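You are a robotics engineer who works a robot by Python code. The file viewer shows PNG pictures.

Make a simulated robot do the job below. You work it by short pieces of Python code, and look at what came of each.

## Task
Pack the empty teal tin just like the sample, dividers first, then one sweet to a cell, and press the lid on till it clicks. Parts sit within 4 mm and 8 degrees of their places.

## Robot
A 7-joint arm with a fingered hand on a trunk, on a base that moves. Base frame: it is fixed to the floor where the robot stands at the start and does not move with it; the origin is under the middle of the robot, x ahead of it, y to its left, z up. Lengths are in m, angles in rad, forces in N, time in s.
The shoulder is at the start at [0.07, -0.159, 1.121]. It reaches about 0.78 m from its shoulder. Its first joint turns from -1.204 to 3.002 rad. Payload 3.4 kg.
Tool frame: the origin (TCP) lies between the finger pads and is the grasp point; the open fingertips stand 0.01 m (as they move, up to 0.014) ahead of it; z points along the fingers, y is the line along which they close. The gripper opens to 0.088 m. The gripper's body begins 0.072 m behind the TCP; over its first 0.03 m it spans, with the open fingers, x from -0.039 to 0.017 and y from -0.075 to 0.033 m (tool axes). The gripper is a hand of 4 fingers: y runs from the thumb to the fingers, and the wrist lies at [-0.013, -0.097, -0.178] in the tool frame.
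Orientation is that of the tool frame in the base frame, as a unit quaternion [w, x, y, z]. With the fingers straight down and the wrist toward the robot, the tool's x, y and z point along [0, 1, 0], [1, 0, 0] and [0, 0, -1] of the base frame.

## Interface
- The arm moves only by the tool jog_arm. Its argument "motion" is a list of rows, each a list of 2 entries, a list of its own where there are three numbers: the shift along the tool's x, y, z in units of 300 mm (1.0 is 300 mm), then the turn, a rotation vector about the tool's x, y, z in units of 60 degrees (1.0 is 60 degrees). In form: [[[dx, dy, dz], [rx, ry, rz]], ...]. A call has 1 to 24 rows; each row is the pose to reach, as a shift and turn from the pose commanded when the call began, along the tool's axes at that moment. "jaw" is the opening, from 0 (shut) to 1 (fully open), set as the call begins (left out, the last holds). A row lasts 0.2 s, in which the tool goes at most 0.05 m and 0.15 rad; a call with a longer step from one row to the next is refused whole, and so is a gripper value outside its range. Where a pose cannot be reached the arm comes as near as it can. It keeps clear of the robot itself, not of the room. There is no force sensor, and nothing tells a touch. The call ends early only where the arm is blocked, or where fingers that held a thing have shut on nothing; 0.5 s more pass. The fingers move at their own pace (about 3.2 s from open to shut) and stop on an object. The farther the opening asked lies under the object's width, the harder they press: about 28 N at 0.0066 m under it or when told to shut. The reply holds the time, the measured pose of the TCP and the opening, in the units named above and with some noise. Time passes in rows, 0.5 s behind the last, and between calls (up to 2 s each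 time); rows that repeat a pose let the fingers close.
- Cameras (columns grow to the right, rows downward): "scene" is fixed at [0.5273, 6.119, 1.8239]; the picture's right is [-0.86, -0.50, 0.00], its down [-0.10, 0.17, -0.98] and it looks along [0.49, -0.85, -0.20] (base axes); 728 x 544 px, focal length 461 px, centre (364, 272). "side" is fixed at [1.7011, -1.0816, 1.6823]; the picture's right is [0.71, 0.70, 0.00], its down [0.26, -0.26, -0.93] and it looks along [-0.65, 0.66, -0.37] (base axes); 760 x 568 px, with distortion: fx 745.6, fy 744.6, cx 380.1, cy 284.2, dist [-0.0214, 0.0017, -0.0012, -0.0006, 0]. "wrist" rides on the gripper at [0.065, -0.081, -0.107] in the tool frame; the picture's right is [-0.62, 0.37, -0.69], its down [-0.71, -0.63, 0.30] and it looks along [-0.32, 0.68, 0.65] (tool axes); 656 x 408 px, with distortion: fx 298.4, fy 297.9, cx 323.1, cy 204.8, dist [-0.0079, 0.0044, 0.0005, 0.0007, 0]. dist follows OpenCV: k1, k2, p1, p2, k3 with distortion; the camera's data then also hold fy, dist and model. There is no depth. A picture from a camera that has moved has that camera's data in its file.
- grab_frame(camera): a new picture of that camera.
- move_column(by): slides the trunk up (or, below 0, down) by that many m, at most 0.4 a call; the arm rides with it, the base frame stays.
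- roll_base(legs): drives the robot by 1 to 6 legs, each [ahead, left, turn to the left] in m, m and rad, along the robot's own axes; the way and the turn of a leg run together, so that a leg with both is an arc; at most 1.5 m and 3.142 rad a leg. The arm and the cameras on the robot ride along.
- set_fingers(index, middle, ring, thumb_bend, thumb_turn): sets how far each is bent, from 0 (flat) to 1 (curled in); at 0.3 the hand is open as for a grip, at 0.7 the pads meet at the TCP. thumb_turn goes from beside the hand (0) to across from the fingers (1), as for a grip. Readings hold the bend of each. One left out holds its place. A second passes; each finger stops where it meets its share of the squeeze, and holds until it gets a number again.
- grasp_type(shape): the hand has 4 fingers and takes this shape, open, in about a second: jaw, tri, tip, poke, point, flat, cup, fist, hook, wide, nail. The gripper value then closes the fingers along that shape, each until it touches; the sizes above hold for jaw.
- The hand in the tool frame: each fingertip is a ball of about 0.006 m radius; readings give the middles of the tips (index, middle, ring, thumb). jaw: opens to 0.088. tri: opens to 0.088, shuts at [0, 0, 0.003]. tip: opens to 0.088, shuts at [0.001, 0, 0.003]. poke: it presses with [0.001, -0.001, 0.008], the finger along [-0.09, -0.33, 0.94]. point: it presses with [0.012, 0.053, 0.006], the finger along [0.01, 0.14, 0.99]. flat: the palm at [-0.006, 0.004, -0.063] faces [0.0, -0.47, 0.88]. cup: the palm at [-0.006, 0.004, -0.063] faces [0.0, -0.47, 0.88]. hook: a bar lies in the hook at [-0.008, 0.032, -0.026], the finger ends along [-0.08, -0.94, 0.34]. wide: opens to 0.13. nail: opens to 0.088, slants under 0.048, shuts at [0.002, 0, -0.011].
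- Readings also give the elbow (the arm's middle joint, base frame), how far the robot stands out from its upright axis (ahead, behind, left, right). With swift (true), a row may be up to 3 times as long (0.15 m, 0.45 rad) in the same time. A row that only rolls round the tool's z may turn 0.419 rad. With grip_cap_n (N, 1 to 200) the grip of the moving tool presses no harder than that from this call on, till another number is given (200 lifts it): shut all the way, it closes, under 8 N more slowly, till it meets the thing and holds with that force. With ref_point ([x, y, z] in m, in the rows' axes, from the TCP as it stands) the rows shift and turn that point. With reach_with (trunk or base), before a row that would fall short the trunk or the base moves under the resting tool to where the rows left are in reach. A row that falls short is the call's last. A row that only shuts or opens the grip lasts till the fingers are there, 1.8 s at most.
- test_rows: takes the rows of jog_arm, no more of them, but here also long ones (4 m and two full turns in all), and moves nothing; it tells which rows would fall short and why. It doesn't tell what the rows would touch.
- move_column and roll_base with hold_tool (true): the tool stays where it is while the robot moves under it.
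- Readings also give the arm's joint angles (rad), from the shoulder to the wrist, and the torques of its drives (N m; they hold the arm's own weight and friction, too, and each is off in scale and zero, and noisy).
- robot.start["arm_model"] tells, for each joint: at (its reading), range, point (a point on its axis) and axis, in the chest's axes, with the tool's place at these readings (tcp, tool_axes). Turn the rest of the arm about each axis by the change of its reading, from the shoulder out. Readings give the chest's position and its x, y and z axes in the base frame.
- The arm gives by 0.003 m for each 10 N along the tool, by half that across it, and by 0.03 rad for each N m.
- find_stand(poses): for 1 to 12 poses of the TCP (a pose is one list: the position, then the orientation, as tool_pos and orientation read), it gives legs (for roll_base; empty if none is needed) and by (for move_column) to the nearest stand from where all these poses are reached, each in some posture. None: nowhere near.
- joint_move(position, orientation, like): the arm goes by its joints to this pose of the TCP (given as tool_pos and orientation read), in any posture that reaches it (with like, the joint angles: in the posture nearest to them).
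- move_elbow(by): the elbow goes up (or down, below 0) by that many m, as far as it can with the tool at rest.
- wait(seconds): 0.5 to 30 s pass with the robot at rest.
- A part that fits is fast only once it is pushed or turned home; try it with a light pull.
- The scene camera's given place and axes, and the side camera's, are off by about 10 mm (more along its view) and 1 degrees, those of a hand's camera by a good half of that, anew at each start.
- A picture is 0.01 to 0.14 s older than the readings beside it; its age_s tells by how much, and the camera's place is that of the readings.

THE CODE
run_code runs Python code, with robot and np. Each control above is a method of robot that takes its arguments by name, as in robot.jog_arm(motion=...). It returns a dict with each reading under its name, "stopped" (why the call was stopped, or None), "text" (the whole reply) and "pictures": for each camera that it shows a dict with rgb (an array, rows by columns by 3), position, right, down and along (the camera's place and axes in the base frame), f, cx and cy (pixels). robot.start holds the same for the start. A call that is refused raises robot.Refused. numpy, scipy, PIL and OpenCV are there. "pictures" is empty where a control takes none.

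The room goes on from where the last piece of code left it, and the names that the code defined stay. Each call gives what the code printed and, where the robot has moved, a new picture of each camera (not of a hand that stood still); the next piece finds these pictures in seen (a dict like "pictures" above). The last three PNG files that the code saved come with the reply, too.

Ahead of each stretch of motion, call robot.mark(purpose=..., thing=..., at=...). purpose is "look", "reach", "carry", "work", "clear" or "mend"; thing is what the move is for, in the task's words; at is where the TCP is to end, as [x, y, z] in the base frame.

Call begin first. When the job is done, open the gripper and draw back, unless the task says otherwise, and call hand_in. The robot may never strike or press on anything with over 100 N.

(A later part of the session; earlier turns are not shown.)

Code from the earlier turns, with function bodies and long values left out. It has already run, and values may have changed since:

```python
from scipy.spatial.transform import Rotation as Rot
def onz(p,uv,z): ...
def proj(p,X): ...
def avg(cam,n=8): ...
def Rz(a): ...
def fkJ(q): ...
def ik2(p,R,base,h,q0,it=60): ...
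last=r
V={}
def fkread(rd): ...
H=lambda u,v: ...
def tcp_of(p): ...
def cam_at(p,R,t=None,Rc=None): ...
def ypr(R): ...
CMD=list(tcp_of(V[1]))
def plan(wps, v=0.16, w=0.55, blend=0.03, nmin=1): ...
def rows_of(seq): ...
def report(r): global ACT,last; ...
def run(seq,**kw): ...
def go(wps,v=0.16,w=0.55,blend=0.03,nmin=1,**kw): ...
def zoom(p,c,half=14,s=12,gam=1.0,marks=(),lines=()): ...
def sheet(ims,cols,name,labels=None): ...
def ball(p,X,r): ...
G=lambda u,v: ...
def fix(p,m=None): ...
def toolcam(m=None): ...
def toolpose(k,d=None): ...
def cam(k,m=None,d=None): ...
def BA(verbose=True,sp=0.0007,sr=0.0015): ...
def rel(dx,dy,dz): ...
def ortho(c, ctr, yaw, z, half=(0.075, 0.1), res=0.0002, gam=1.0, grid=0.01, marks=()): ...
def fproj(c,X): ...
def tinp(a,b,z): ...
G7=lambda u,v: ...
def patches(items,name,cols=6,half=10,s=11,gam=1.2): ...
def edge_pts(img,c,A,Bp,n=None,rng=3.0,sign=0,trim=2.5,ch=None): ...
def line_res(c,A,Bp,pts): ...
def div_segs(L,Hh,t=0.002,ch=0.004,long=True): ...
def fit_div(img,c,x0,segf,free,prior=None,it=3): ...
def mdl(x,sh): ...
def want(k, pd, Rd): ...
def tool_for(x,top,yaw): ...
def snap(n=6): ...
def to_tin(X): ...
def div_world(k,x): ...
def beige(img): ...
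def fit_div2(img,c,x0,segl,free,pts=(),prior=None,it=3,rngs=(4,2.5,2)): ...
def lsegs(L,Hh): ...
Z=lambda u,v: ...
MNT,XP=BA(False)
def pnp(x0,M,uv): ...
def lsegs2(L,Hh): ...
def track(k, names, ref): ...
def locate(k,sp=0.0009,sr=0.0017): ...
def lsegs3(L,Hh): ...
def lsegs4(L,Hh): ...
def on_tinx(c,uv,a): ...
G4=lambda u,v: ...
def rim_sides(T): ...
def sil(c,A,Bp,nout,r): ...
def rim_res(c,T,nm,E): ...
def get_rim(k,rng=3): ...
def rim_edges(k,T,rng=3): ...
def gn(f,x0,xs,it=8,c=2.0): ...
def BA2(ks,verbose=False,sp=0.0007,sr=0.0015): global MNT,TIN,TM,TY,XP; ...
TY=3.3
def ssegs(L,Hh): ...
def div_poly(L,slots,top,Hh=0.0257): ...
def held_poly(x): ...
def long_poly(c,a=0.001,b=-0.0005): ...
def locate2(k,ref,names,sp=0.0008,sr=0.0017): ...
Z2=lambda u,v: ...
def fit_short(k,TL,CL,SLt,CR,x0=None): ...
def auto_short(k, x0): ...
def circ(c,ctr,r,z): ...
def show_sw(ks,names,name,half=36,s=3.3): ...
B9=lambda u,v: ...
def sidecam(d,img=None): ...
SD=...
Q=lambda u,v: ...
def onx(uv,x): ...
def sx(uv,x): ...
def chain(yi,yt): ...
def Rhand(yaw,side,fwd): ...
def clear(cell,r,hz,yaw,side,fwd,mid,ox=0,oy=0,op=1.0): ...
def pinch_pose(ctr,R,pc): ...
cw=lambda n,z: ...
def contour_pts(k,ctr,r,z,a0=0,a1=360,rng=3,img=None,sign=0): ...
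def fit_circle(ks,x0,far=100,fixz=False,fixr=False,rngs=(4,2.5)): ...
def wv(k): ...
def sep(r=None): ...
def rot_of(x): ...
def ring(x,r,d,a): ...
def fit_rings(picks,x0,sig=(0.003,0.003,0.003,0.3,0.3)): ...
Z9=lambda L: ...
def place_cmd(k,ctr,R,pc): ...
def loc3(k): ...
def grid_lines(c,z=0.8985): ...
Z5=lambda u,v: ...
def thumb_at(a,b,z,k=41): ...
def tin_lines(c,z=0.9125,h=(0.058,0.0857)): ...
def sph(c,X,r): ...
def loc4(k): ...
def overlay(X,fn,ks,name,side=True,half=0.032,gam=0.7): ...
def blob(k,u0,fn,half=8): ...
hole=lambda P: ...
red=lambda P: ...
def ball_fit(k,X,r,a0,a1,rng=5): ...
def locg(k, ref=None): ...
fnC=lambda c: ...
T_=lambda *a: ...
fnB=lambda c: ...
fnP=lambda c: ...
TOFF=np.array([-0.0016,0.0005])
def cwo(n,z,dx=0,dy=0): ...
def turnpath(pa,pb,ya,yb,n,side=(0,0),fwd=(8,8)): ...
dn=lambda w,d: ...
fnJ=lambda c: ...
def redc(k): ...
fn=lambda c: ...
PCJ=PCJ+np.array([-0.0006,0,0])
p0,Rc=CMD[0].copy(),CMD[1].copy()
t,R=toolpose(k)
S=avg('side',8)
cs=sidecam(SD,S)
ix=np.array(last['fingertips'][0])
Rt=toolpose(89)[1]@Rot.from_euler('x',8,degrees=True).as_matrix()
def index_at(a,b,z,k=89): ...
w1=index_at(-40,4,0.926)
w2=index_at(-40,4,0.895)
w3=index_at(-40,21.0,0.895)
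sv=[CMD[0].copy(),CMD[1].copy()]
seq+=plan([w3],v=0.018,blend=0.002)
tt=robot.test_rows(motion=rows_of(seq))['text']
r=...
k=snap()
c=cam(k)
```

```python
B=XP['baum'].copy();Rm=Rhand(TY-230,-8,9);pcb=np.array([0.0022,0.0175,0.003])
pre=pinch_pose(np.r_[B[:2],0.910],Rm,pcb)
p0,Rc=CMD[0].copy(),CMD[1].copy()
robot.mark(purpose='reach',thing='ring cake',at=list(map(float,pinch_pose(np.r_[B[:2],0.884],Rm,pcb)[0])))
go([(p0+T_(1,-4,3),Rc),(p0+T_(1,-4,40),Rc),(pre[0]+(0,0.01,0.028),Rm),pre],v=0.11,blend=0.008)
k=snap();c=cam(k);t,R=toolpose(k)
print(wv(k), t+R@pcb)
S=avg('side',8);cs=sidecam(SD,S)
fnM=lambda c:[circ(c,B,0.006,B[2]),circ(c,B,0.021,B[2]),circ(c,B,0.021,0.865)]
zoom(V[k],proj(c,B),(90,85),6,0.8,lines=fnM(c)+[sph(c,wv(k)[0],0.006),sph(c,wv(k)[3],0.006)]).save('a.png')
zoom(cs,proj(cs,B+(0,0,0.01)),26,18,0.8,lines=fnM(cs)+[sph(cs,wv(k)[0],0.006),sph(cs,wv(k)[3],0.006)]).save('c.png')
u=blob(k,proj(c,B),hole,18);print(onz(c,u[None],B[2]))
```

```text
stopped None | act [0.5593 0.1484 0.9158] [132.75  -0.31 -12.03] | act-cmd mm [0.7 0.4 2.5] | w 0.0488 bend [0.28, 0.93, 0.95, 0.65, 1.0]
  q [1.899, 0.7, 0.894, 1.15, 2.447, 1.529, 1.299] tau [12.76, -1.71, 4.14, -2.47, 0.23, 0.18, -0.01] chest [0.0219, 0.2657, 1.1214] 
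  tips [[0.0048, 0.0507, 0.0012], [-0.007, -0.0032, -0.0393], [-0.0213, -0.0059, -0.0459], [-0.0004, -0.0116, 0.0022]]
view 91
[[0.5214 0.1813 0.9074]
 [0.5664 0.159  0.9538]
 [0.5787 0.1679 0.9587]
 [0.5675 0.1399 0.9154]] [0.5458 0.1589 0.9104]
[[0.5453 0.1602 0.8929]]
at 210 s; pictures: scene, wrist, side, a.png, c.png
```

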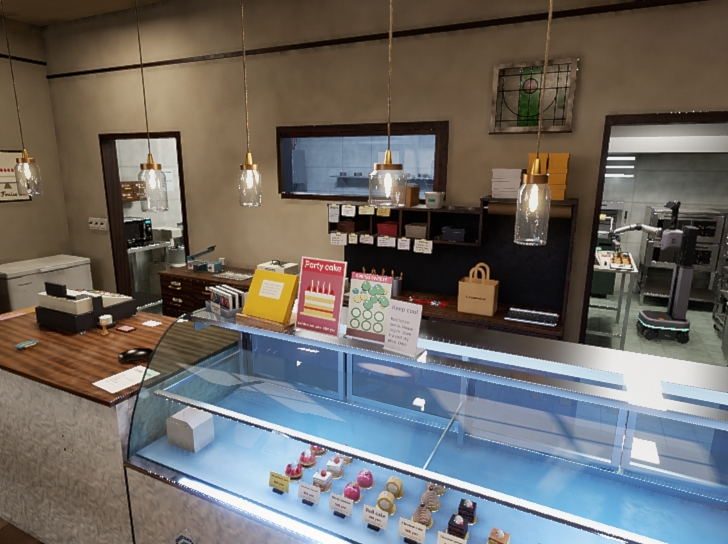

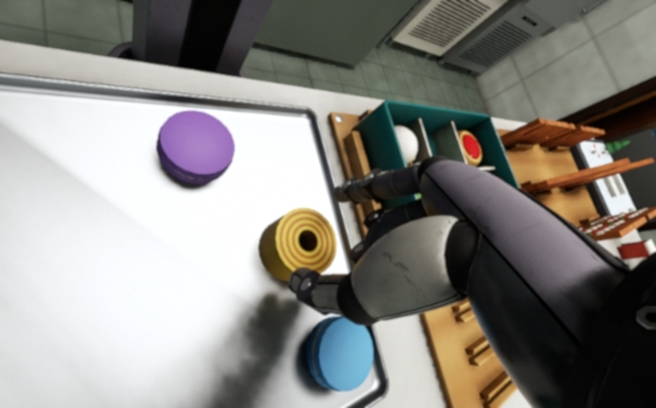

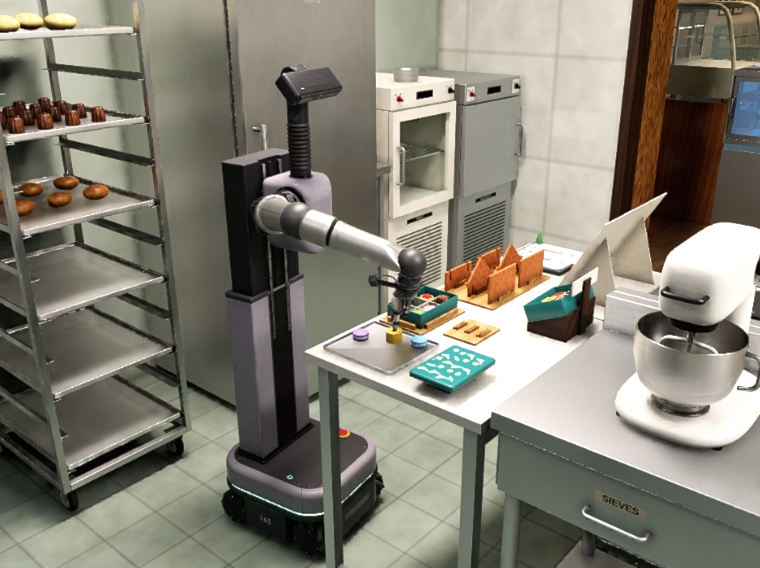

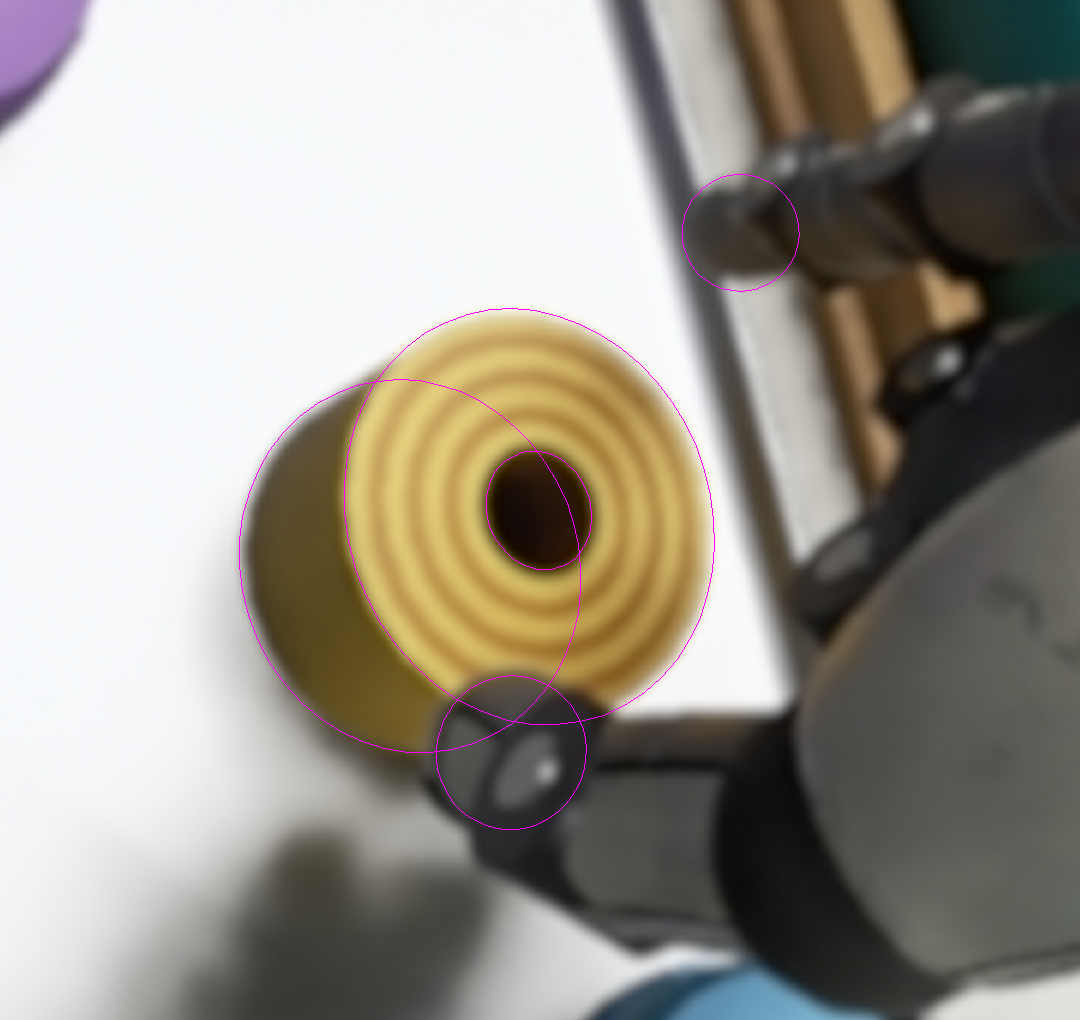

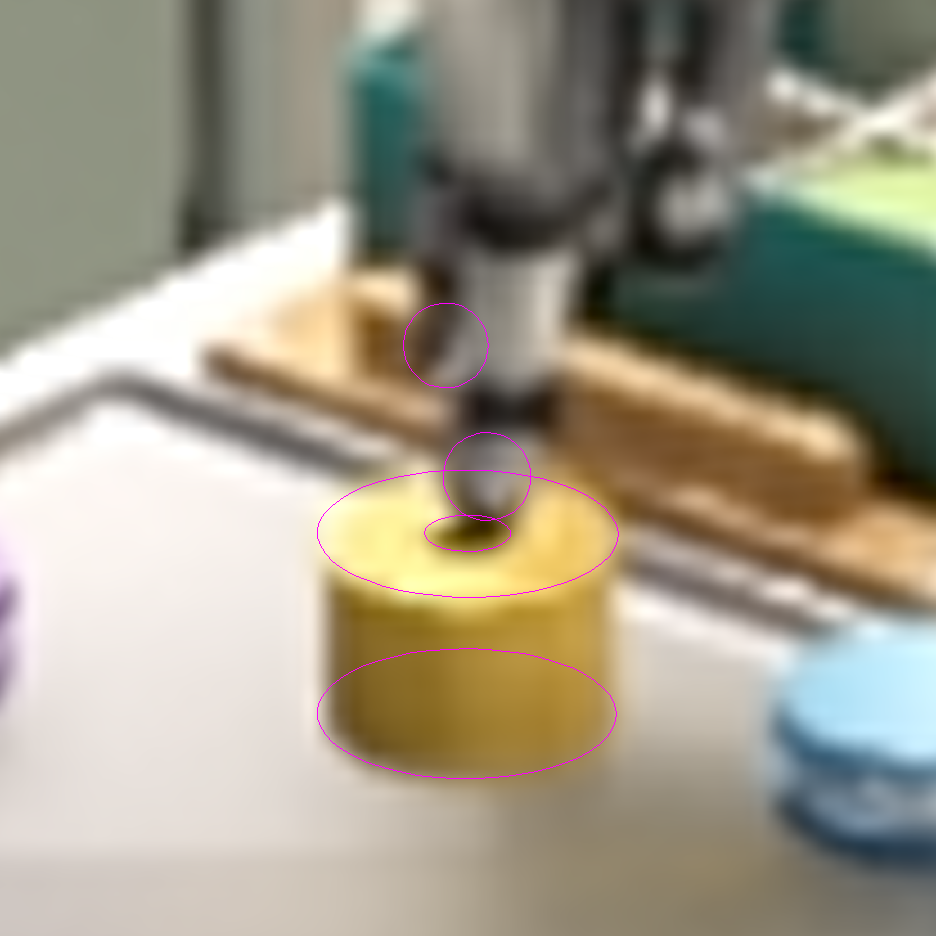

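```python
go([(CMD[0]+(0.0,0.0,-0.0262),CMD[1])],v=0.05)
k0=snap(3);print(wv(k0))
r=robot.set_fingers(index=0.425);report(r);print(sep())
k=snap();c=cam(k)
print(wv(k))
S=avg('side',6);cs=sidecam(SD,S)
sheet([zoom(V[kk],(325,226),(65,65),6,0.8,lines=fnM(cam(kk))) for kk in (k0,k)],2,'a.png')
zoom(cs,proj(cs,B),24,18,0.8,lines=fnM(cs)+[sph(cs,wv(k)[0],0.006),sph(cs,wv(k)[3],0.006)]).save('c.png')
```

```text
stopped None | act [0.5604 0.1481 0.8895] [132.74  -0.39 -11.97] | act-cmd mm [1.7 0.1 2.4] | w 0.0488 bend [0.28, 0.93, 0.95, 0.65, 1.0]
  q [1.84, 0.688, 0.888, 1.131, 2.442, 1.482, 1.271] tau [13.55, -1.32, 4.19, -2.43, 0.23, 0.2, 0.02] chest [0.0219, 0.2657, 1.1214] 
  tips [[0.0048, 0.0507, 0.0012], [-0.007, -0.0032, -0.0393], [-0.0213, -0.0059, -0.0459], [-0.0004, -0.0116, 0.0022]]
view 92
[[0.5225 0.181  0.881 ]
 [0.5674 0.1586 0.9275]
 [0.5797 0.1675 0.9324]
 [0.5686 0.1395 0.8891]]
stopped None | act [0.5604 0.148  0.8896] [132.74  -0.39 -11.97] | act-cmd mm [ 1.8 -0.   2.5] | w 0.0388 bend [0.38, 0.93, 0.95, 0.65, 1.0]
  q [1.841, 0.688, 0.888, 1.133, 2.442, 1.482, 1.272] tau [13.14, -1.83, 4.42, -2.74, 0.29, 0.28, 0.02] chest [0.0219, 0.2657, 1.1214] 
  tips [[0.0048, 0.0424, 0.0028], [-0.007, -0.0032, -0.0393], [-0.0213, -0.0059, -0.0459], [-0.0004, -0.0116, 0.0022]]
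(np.float64(0.054253110509905327), array([0.0022, 0.0154, 0.0025]))
view 93
[[0.5281 0.1746 0.8809]
 [0.5674 0.1585 0.9276]
 [0.5797 0.1674 0.9325]
 [0.5686 0.1394 0.8892]]
at 213 s; pictures: scene, wrist, side, a.png, c.png
```

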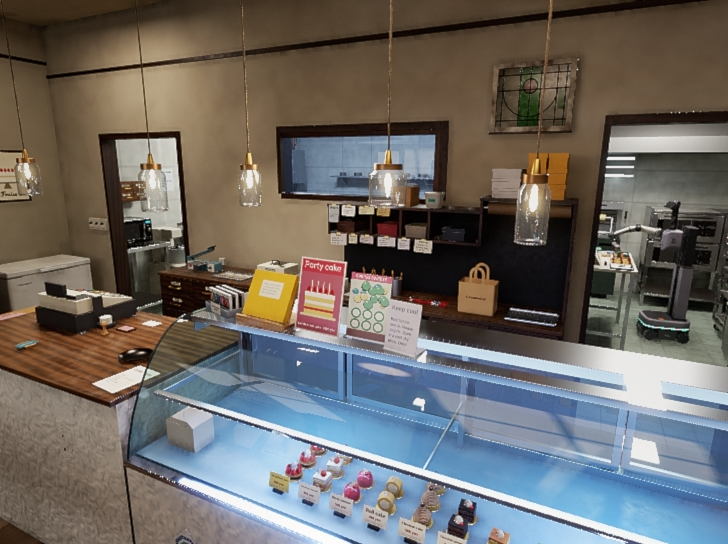

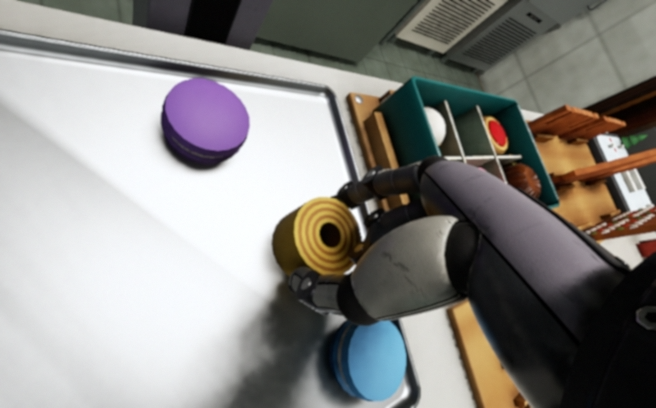

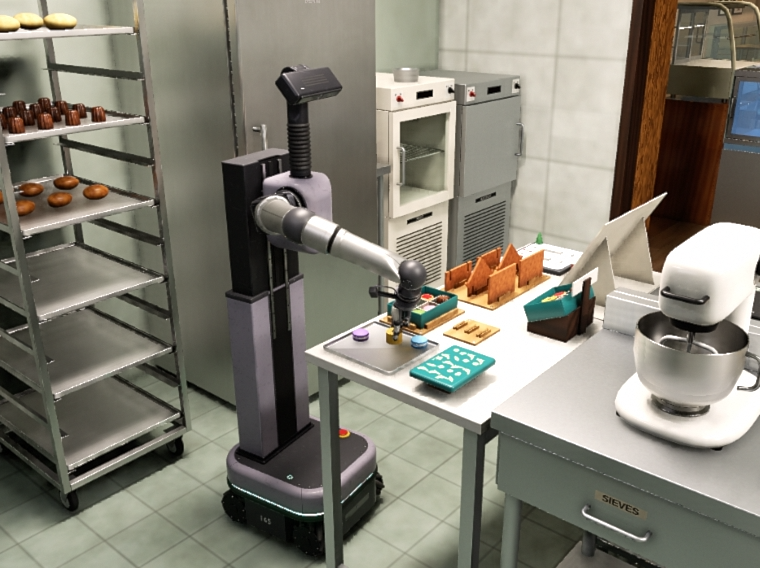

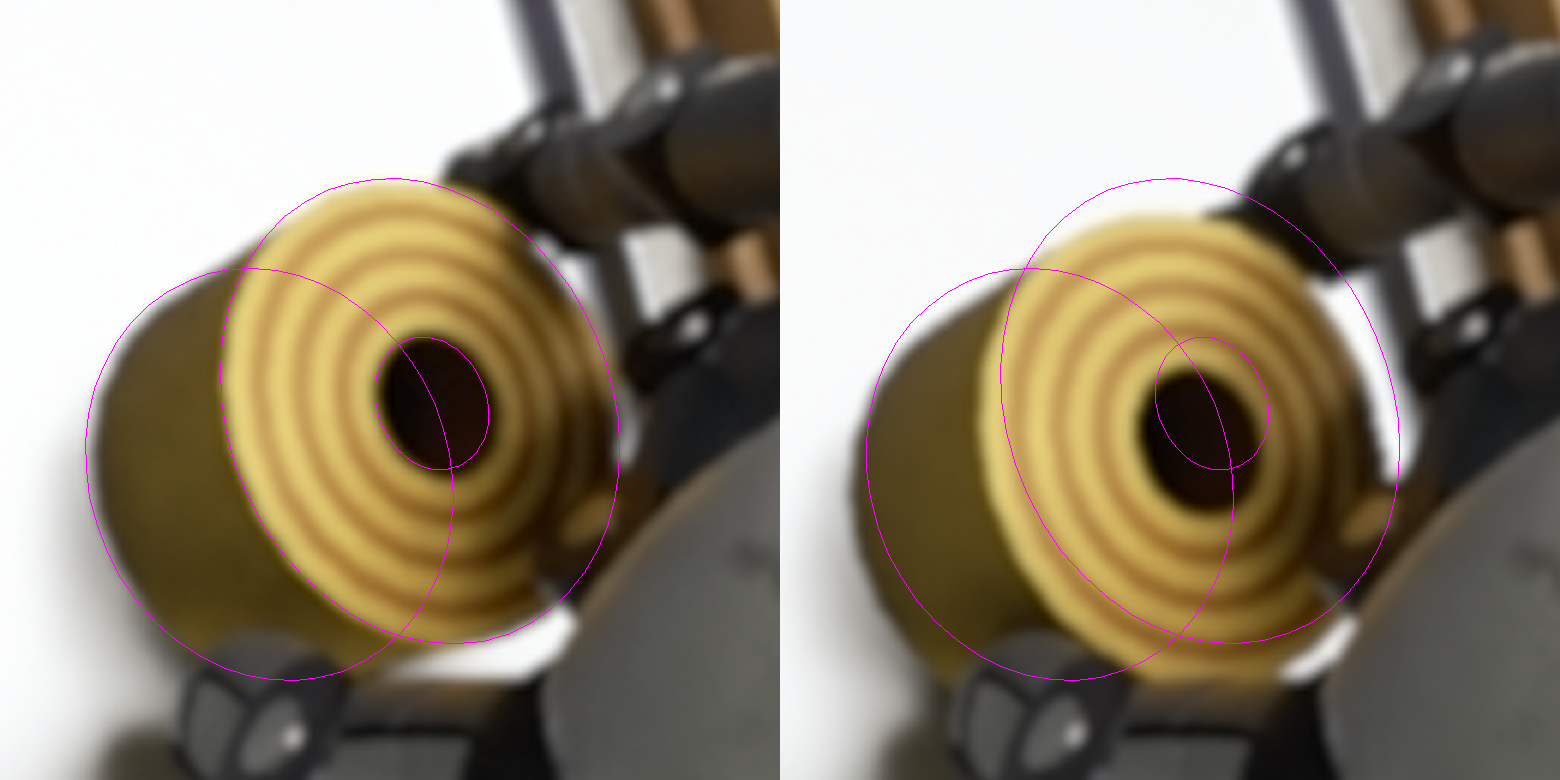

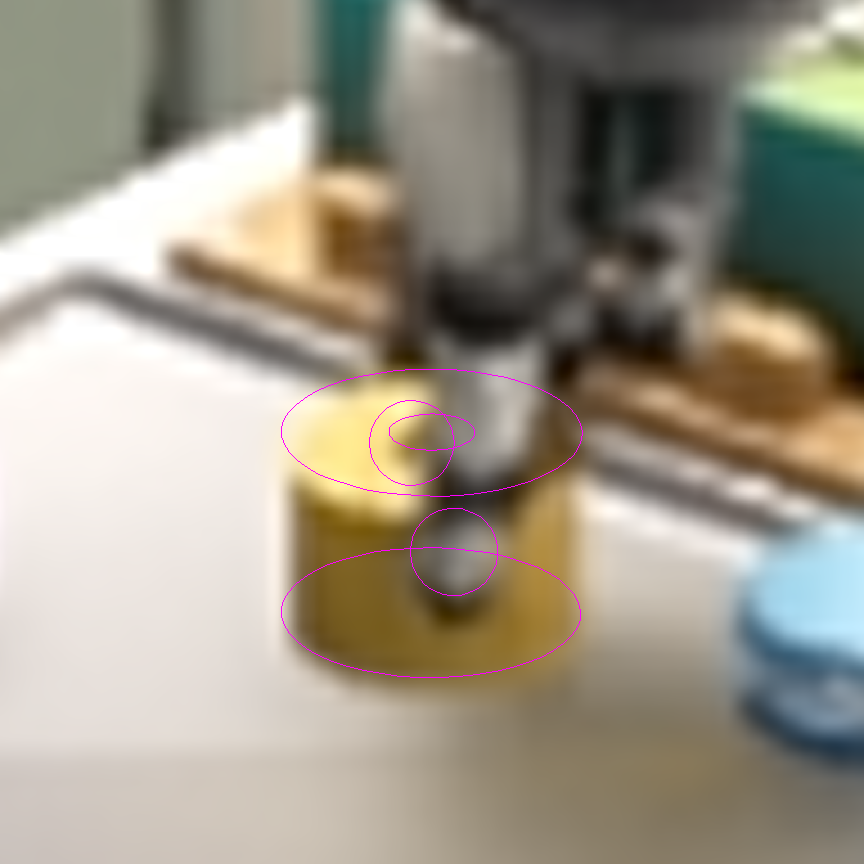

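```python
p0,Rc=CMD[0].copy(),CMD[1].copy()
robot.mark(purpose='carry',thing='ring cake',at=list(map(float,pinch_pose(cwo('baum',0.896),Rm,pcb)[0])))
r=run([(p0+(0,0,h),Rc) for h in (0,0,0.001,0.004,0.009,0.016,0.024,0.031,0.035)]);print(sep())
k=snap();c=cam(k);t,R=toolpose(k)
S=avg('side',8);cs=sidecam(SD,S)
def holec(k,u=(331,235)): return blob(k,np.array(u,float),lambda P:P[...,0]<0.45*np.percentile(P[...,0],80),17)
print(holec(92),holec(93),holec(k))
c93=cam(93);t93,R93=toolpose(93)
Xb=onz(c93,holec(k)[None],B[2])[0];Xb[2]=0.884;PCB=R93.T@(Xb-t93);print(PCB)
X=t+R@PCB
fn=lambda c:[circ(c,X,0.006,X[2]+0.0089),circ(c,X,0.0207,X[2]+0.0089),circ(c,X,0.0207,X[2]-0.019)]
sheet([zoom(V[kk],(325,226),(65,65),6,0.8,lines=fn(c)) for kk in (k-1,k)],2,'a.png')
zoom(cs,proj(cs,X),20,20,0.8,lines=fn(cs)+[sph(cs,wv(k)[0],0.006),sph(cs,wv(k)[3],0.006)]).save('c.png')
```

```text
stopped None | act [0.5588 0.1489 0.925 ] [132.72  -0.41 -12.01] | act-cmd mm [0.1 0.9 3. ] | w 0.0323 bend [0.41, 0.93, 0.95, 0.66, 1.0]
  q [1.916, 0.703, 0.895, 1.155, 2.449, 1.541, 1.306] tau [13.5, -1.75, 4.34, -2.46, 0.31, 0.36, 0.06] chest [0.0219, 0.2657, 1.1214] 
  tips [[0.0045, 0.036, 0.0033], [-0.007, -0.0032, -0.0393], [-0.0213, -0.0059, -0.0459], [0.0016, -0.0097, 0.0022]]
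(np.float64(0.0458051307169841), array([0.003 , 0.0131, 0.0027]))
view 94
[333.3953 228.9302] [330.2642 234.7654] [329.9417 235.3083]
[0.0011 0.0159 0.0033]
at 215 s; pictures: scene, wrist, side, a.png, c.png
```

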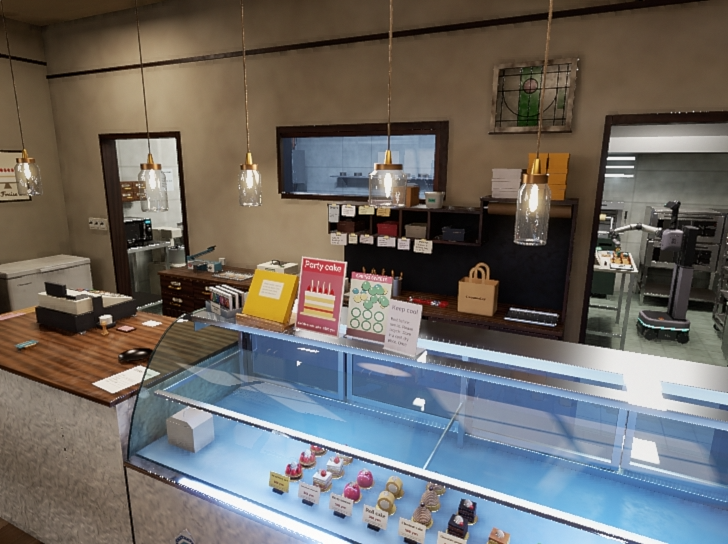

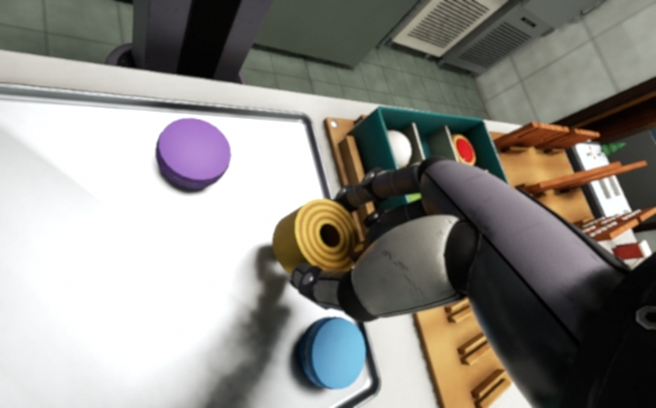

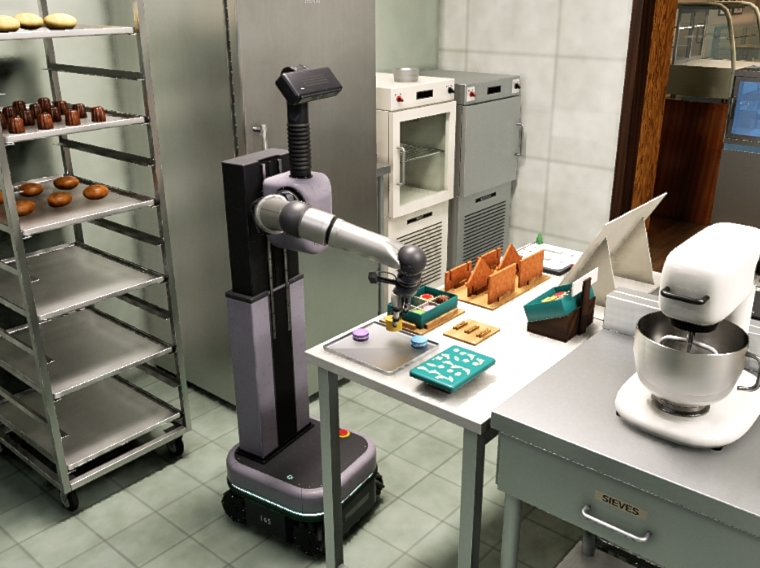

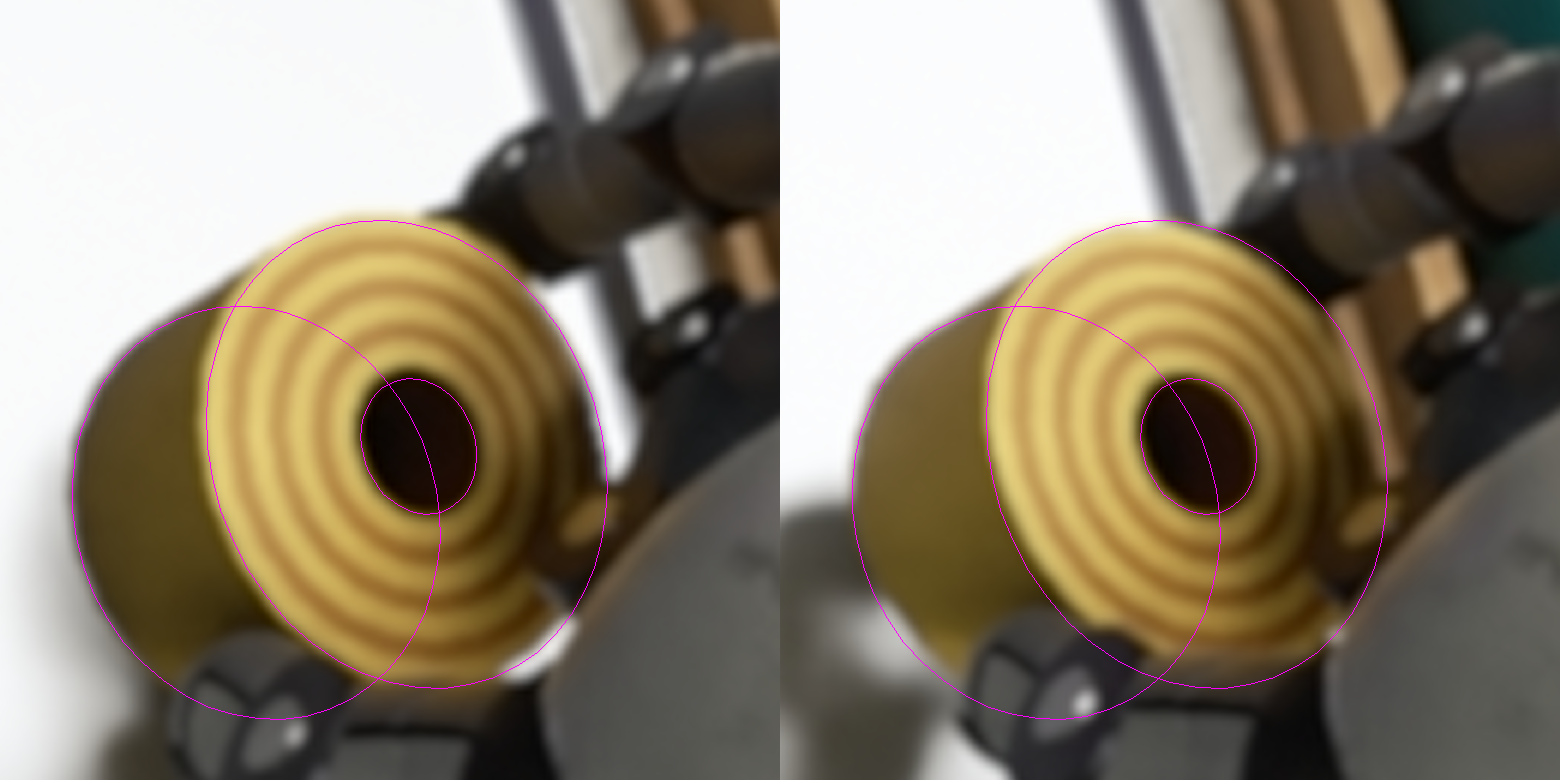

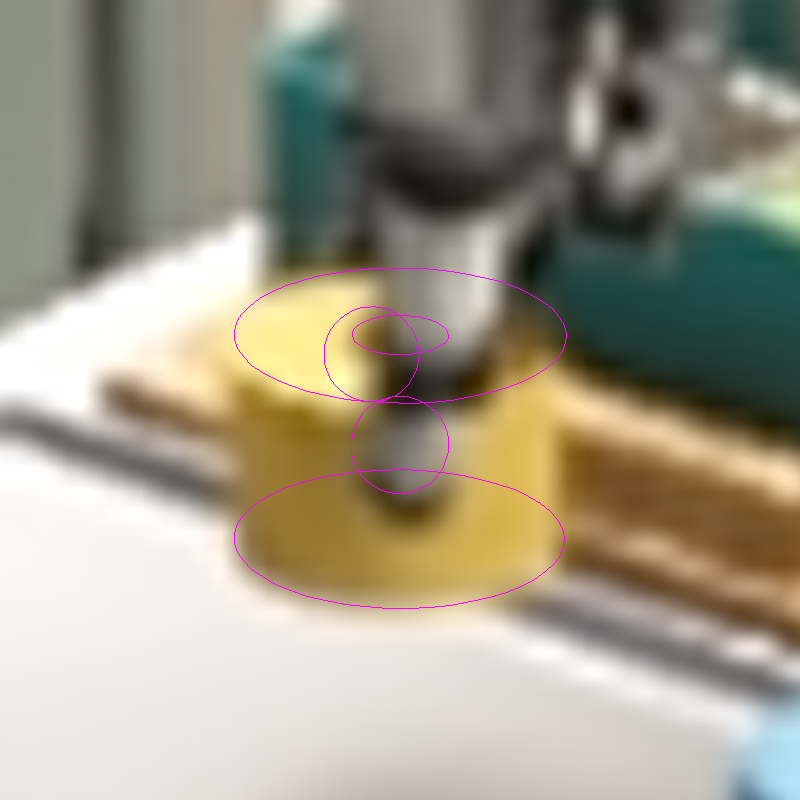

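```python
Rm2=Rz(2)@Rm
a=pinch_pose(cwo('baum',0.947),Rm2,PCB);b=pinch_pose(cwo('baum',0.921,0,1),Rm2,PCB)
go([(CMD[0]+(-0.008,0.016,0.028),Rm),a,b],v=0.11,blend=0.010);print(sep())
k=snap();c=cam(k);t,R=toolpose(k)
print(holec(k))
print((to_tin(wv(k))-np.r_[TOFF,0])*1e3,(to_tin(t+R@PCB)-np.r_[TOFF,0])*1e3)
ortho(c,tinp(*TOFF,0)[:2],TY,0.8985,half=(0.07,0.1),res=0.00015,gam=0.7).save('b.png')
ortho(c,tinp(*TOFF,0)[:2],TY,0.9125,half=(0.07,0.1),res=0.00015,gam=0.7).save('c.png')
```

```text
stopped None | act [0.4816 0.3143 0.9265] [134.48  -0.44 -11.9 ] | act-cmd mm [ 0.4 -0.1  2. ] | w 0.0321 bend [0.41, 0.93, 0.95, 0.66, 1.0]
  q [1.953, 0.469, 0.969, 1.449, 2.519, 1.272, 1.67] tau [13.11, -0.35, 4.83, -2.4, 0.35, 0.12, 0.0] chest [0.0218, 0.2661, 1.1214] 
  tips [[0.0049, 0.0369, 0.0035], [-0.007, -0.0032, -0.0393], [-0.0213, -0.0059, -0.0459], [0.0016, -0.0097, 0.0022]]
(np.float64(0.046734783619912054), array([0.0032, 0.0136, 0.0029]))
view 95
[329.5802 235.0408]
[[-44.1086  12.1181 918.1419]
 [ -8.5471  -0.9046 964.4802]
 [  4.0119   7.6855 969.361 ]
 [-10.8986 -19.7961 926.061 ]] [-27.397   -0.8866 920.9842]
at 219 s; pictures: scene, wrist, side, b.png, c.png
```

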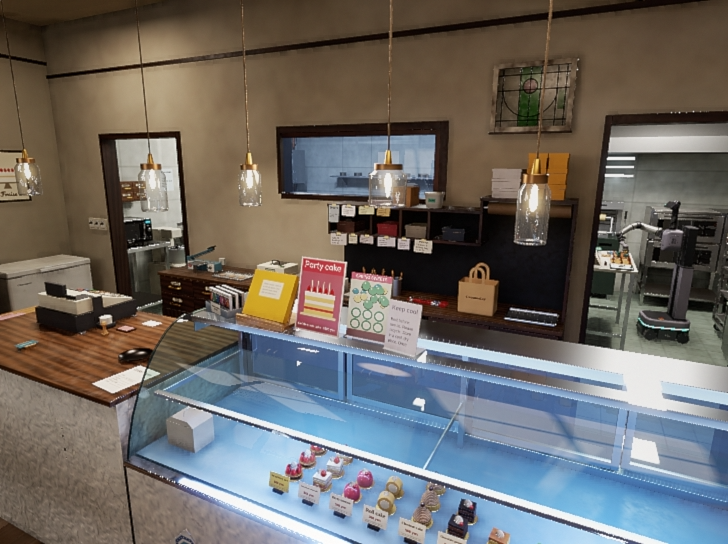

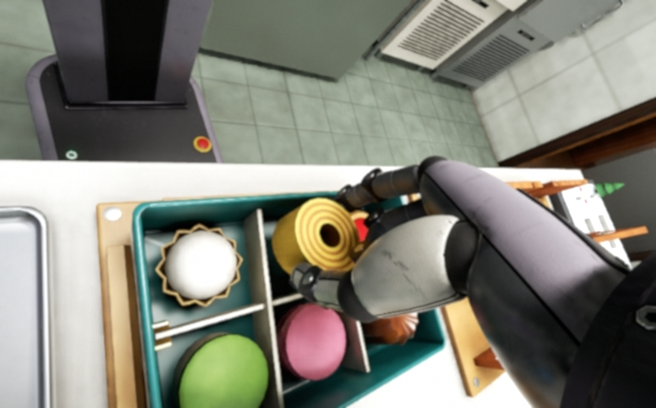

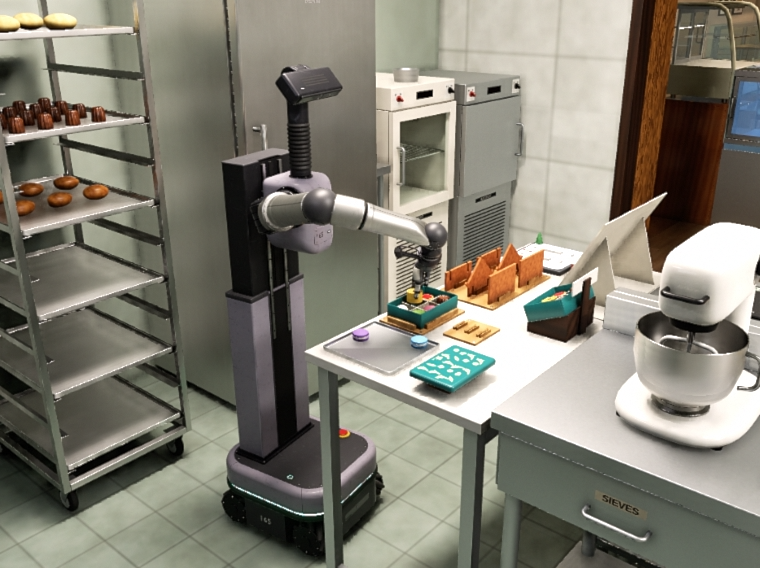

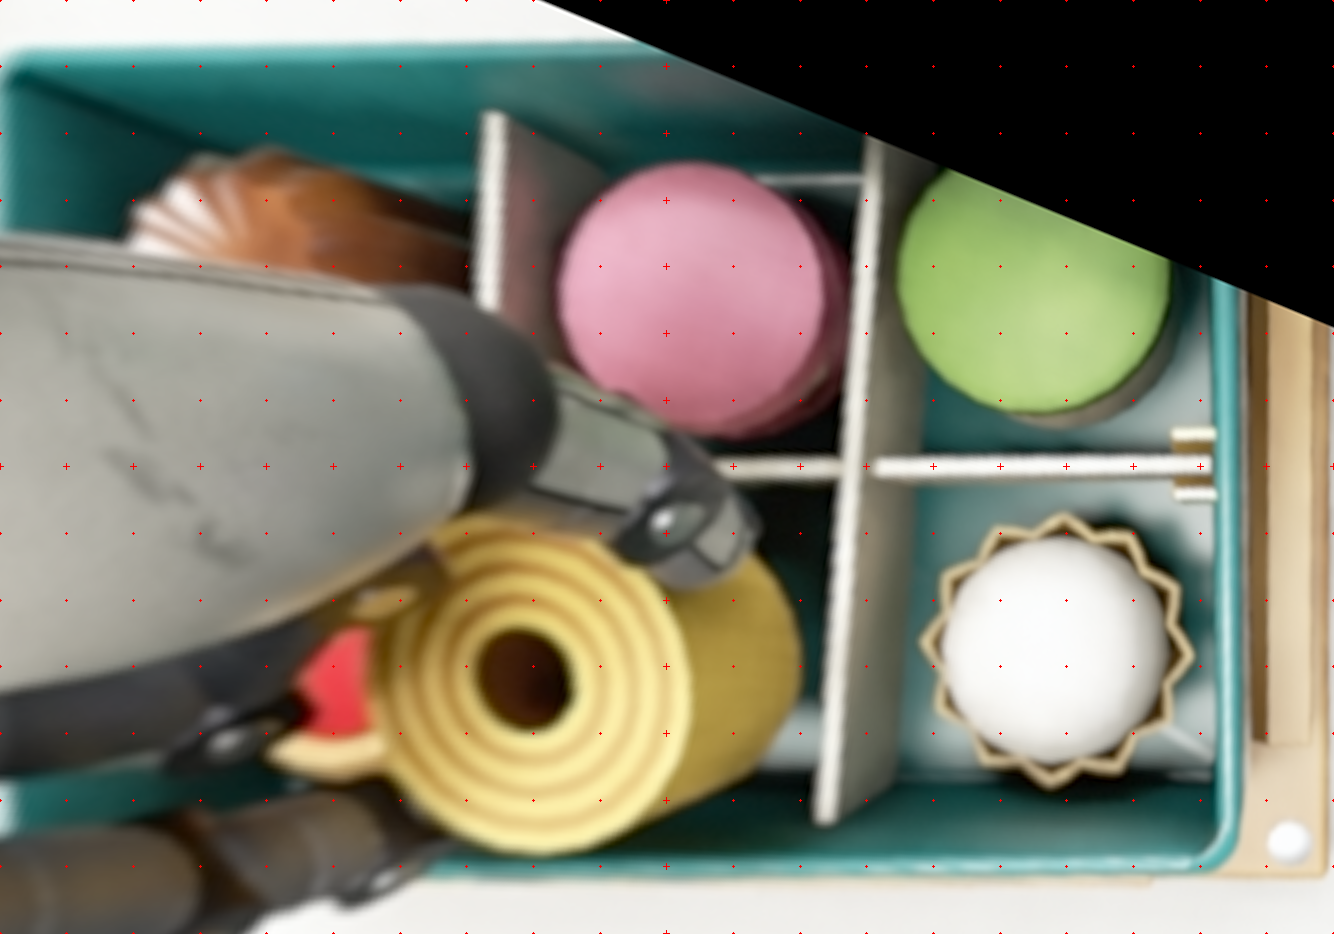

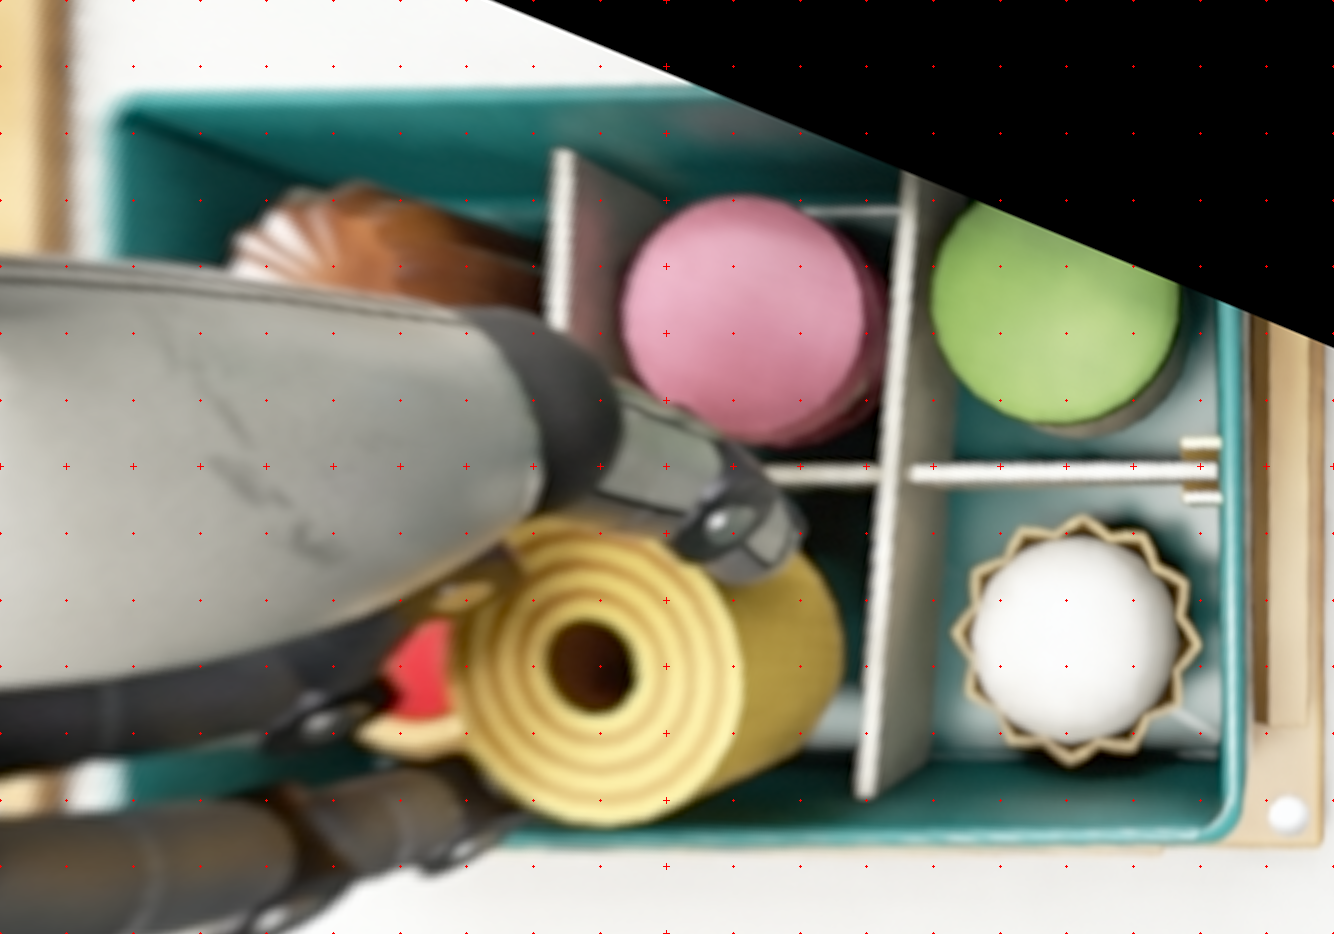

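```python
p0,Rc=CMD[0].copy(),CMD[1].copy()
go([(p0+T_(-0.6,0.2,-6),Rc),(p0+T_(-0.6,0.2,-25),Rc)],v=0.03,blend=0.003);print(sep())
k=snap();c=cam(k);t,R=toolpose(k)
print(holec(k))
print((to_tin(wv(k))-np.r_[TOFF,0])*1e3,(to_tin(t+R@PCB)-np.r_[TOFF,0])*1e3)
ortho(c,tinp(*TOFF,0)[:2],TY,0.8985,half=(0.07,0.1),res=0.00015,gam=0.7).save('b.png')
```

```text
stopped None | act [0.4813 0.3161 0.9015] [134.52  -0.52 -11.84] | act-cmd mm [0.8 1.4 2. ] | w 0.0321 bend [0.41, 0.93, 0.95, 0.66, 1.0]
  q [1.906, 0.461, 0.953, 1.44, 2.499, 1.229, 1.653] tau [12.73, -1.15, 4.88, -2.65, 0.33, 0.1, 0.07] chest [0.0218, 0.2661, 1.1214] 
  tips [[0.0049, 0.0369, 0.0035], [-0.007, -0.0032, -0.0393], [-0.0213, -0.0059, -0.0459], [0.0016, -0.0097, 0.0022]]
(np.float64(0.046734783619912054), array([0.0032, 0.0136, 0.0029]))
view 96
[329.6076 235.061 ]
[[-44.2535  13.8354 893.1051]
 [ -8.7343   0.7998 939.4723]
 [  3.8109   9.3967 944.3764]
 [-11.0231 -18.0558 901.0316]] [-27.5331   0.8434 895.9541]
at 220 s; pictures: scene, wrist, side, b.png
```

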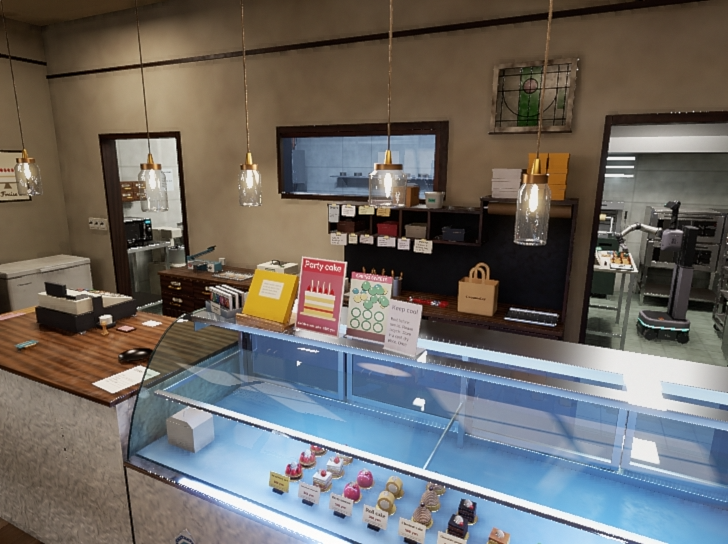

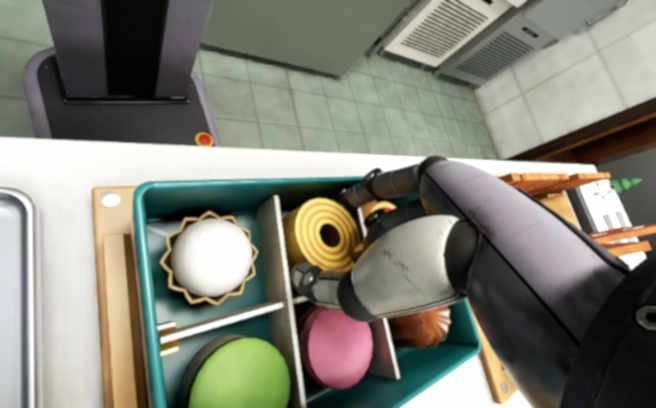

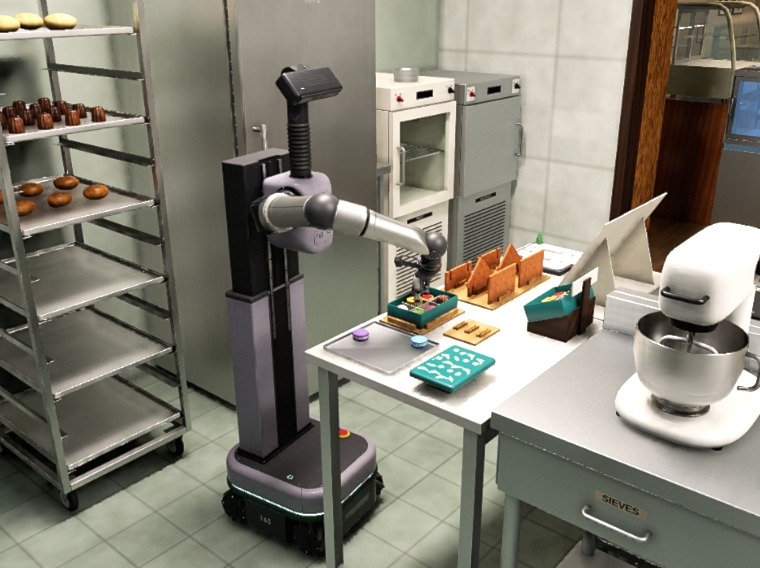

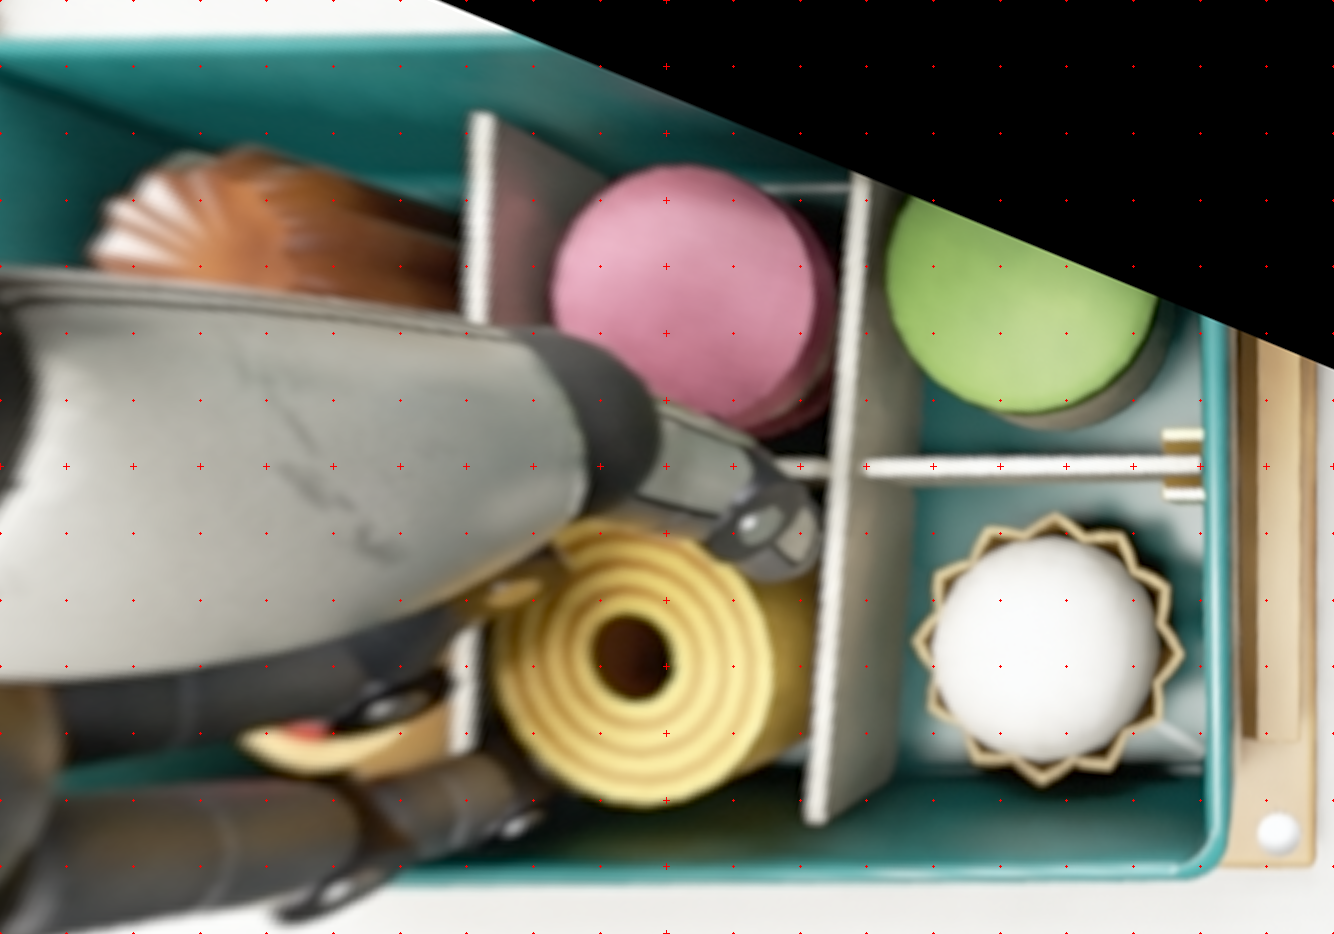

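```python
robot.mark(purpose='clear',thing='ring cake',at=list(map(float,CMD[0]+(0,0,0.042))))
r=robot.set_fingers(index=0.325,thumb_bend=0.64,thumb_turn=1.0);report(r);print(sep())
k=snap();c=cam(k);t,R=toolpose(k)
u=holec(k);print(u,(to_tin(onz(c,u[None],0.9007)[0])-np.r_[TOFF,0])*1e3)
print((to_tin(wv(k))-np.r_[TOFF,0])*1e3,(to_tin(t+R@PCB)-np.r_[TOFF,0])*1e3)
ortho(c,tinp(*TOFF,0)[:2],TY,0.8985,half=(0.07,0.1),res=0.00015,gam=0.7).save('b.png')
```

```text
stopped None | act [0.4826 0.3164 0.9007] [134.48  -0.55 -11.85] | act-cmd mm [2.1 1.8 1.2] | w 0.0375 bend [0.35, 0.93, 0.95, 0.67, 1.0]
  q [1.906, 0.461, 0.953, 1.44, 2.499, 1.23, 1.653] tau [12.51, -0.97, 4.79, -2.17, 0.56, 0.26, 0.04] chest [0.0221, 0.266, 1.1214] 
  tips [[0.0052, 0.0432, 0.0047], [-0.007, -0.0032, -0.0393], [-0.0213, -0.0059, -0.0459], [0.0009, -0.0083, 0.0014]]
(np.float64(0.05178445712759766), array([0.003 , 0.0175, 0.0031]))
view 97
[326.6196 230.8282] [-29.2508   2.0291 900.7   ]
[[-47.2881  18.3484 890.1655]
 [ -7.4204   1.1103 938.6549]
 [  5.1255   9.7027 943.5648]
 [-10.089  -16.1061 900.6893]] [-26.1926   1.1528 895.1252]
at 222 s; pictures: scene, wrist, side, b.png
```

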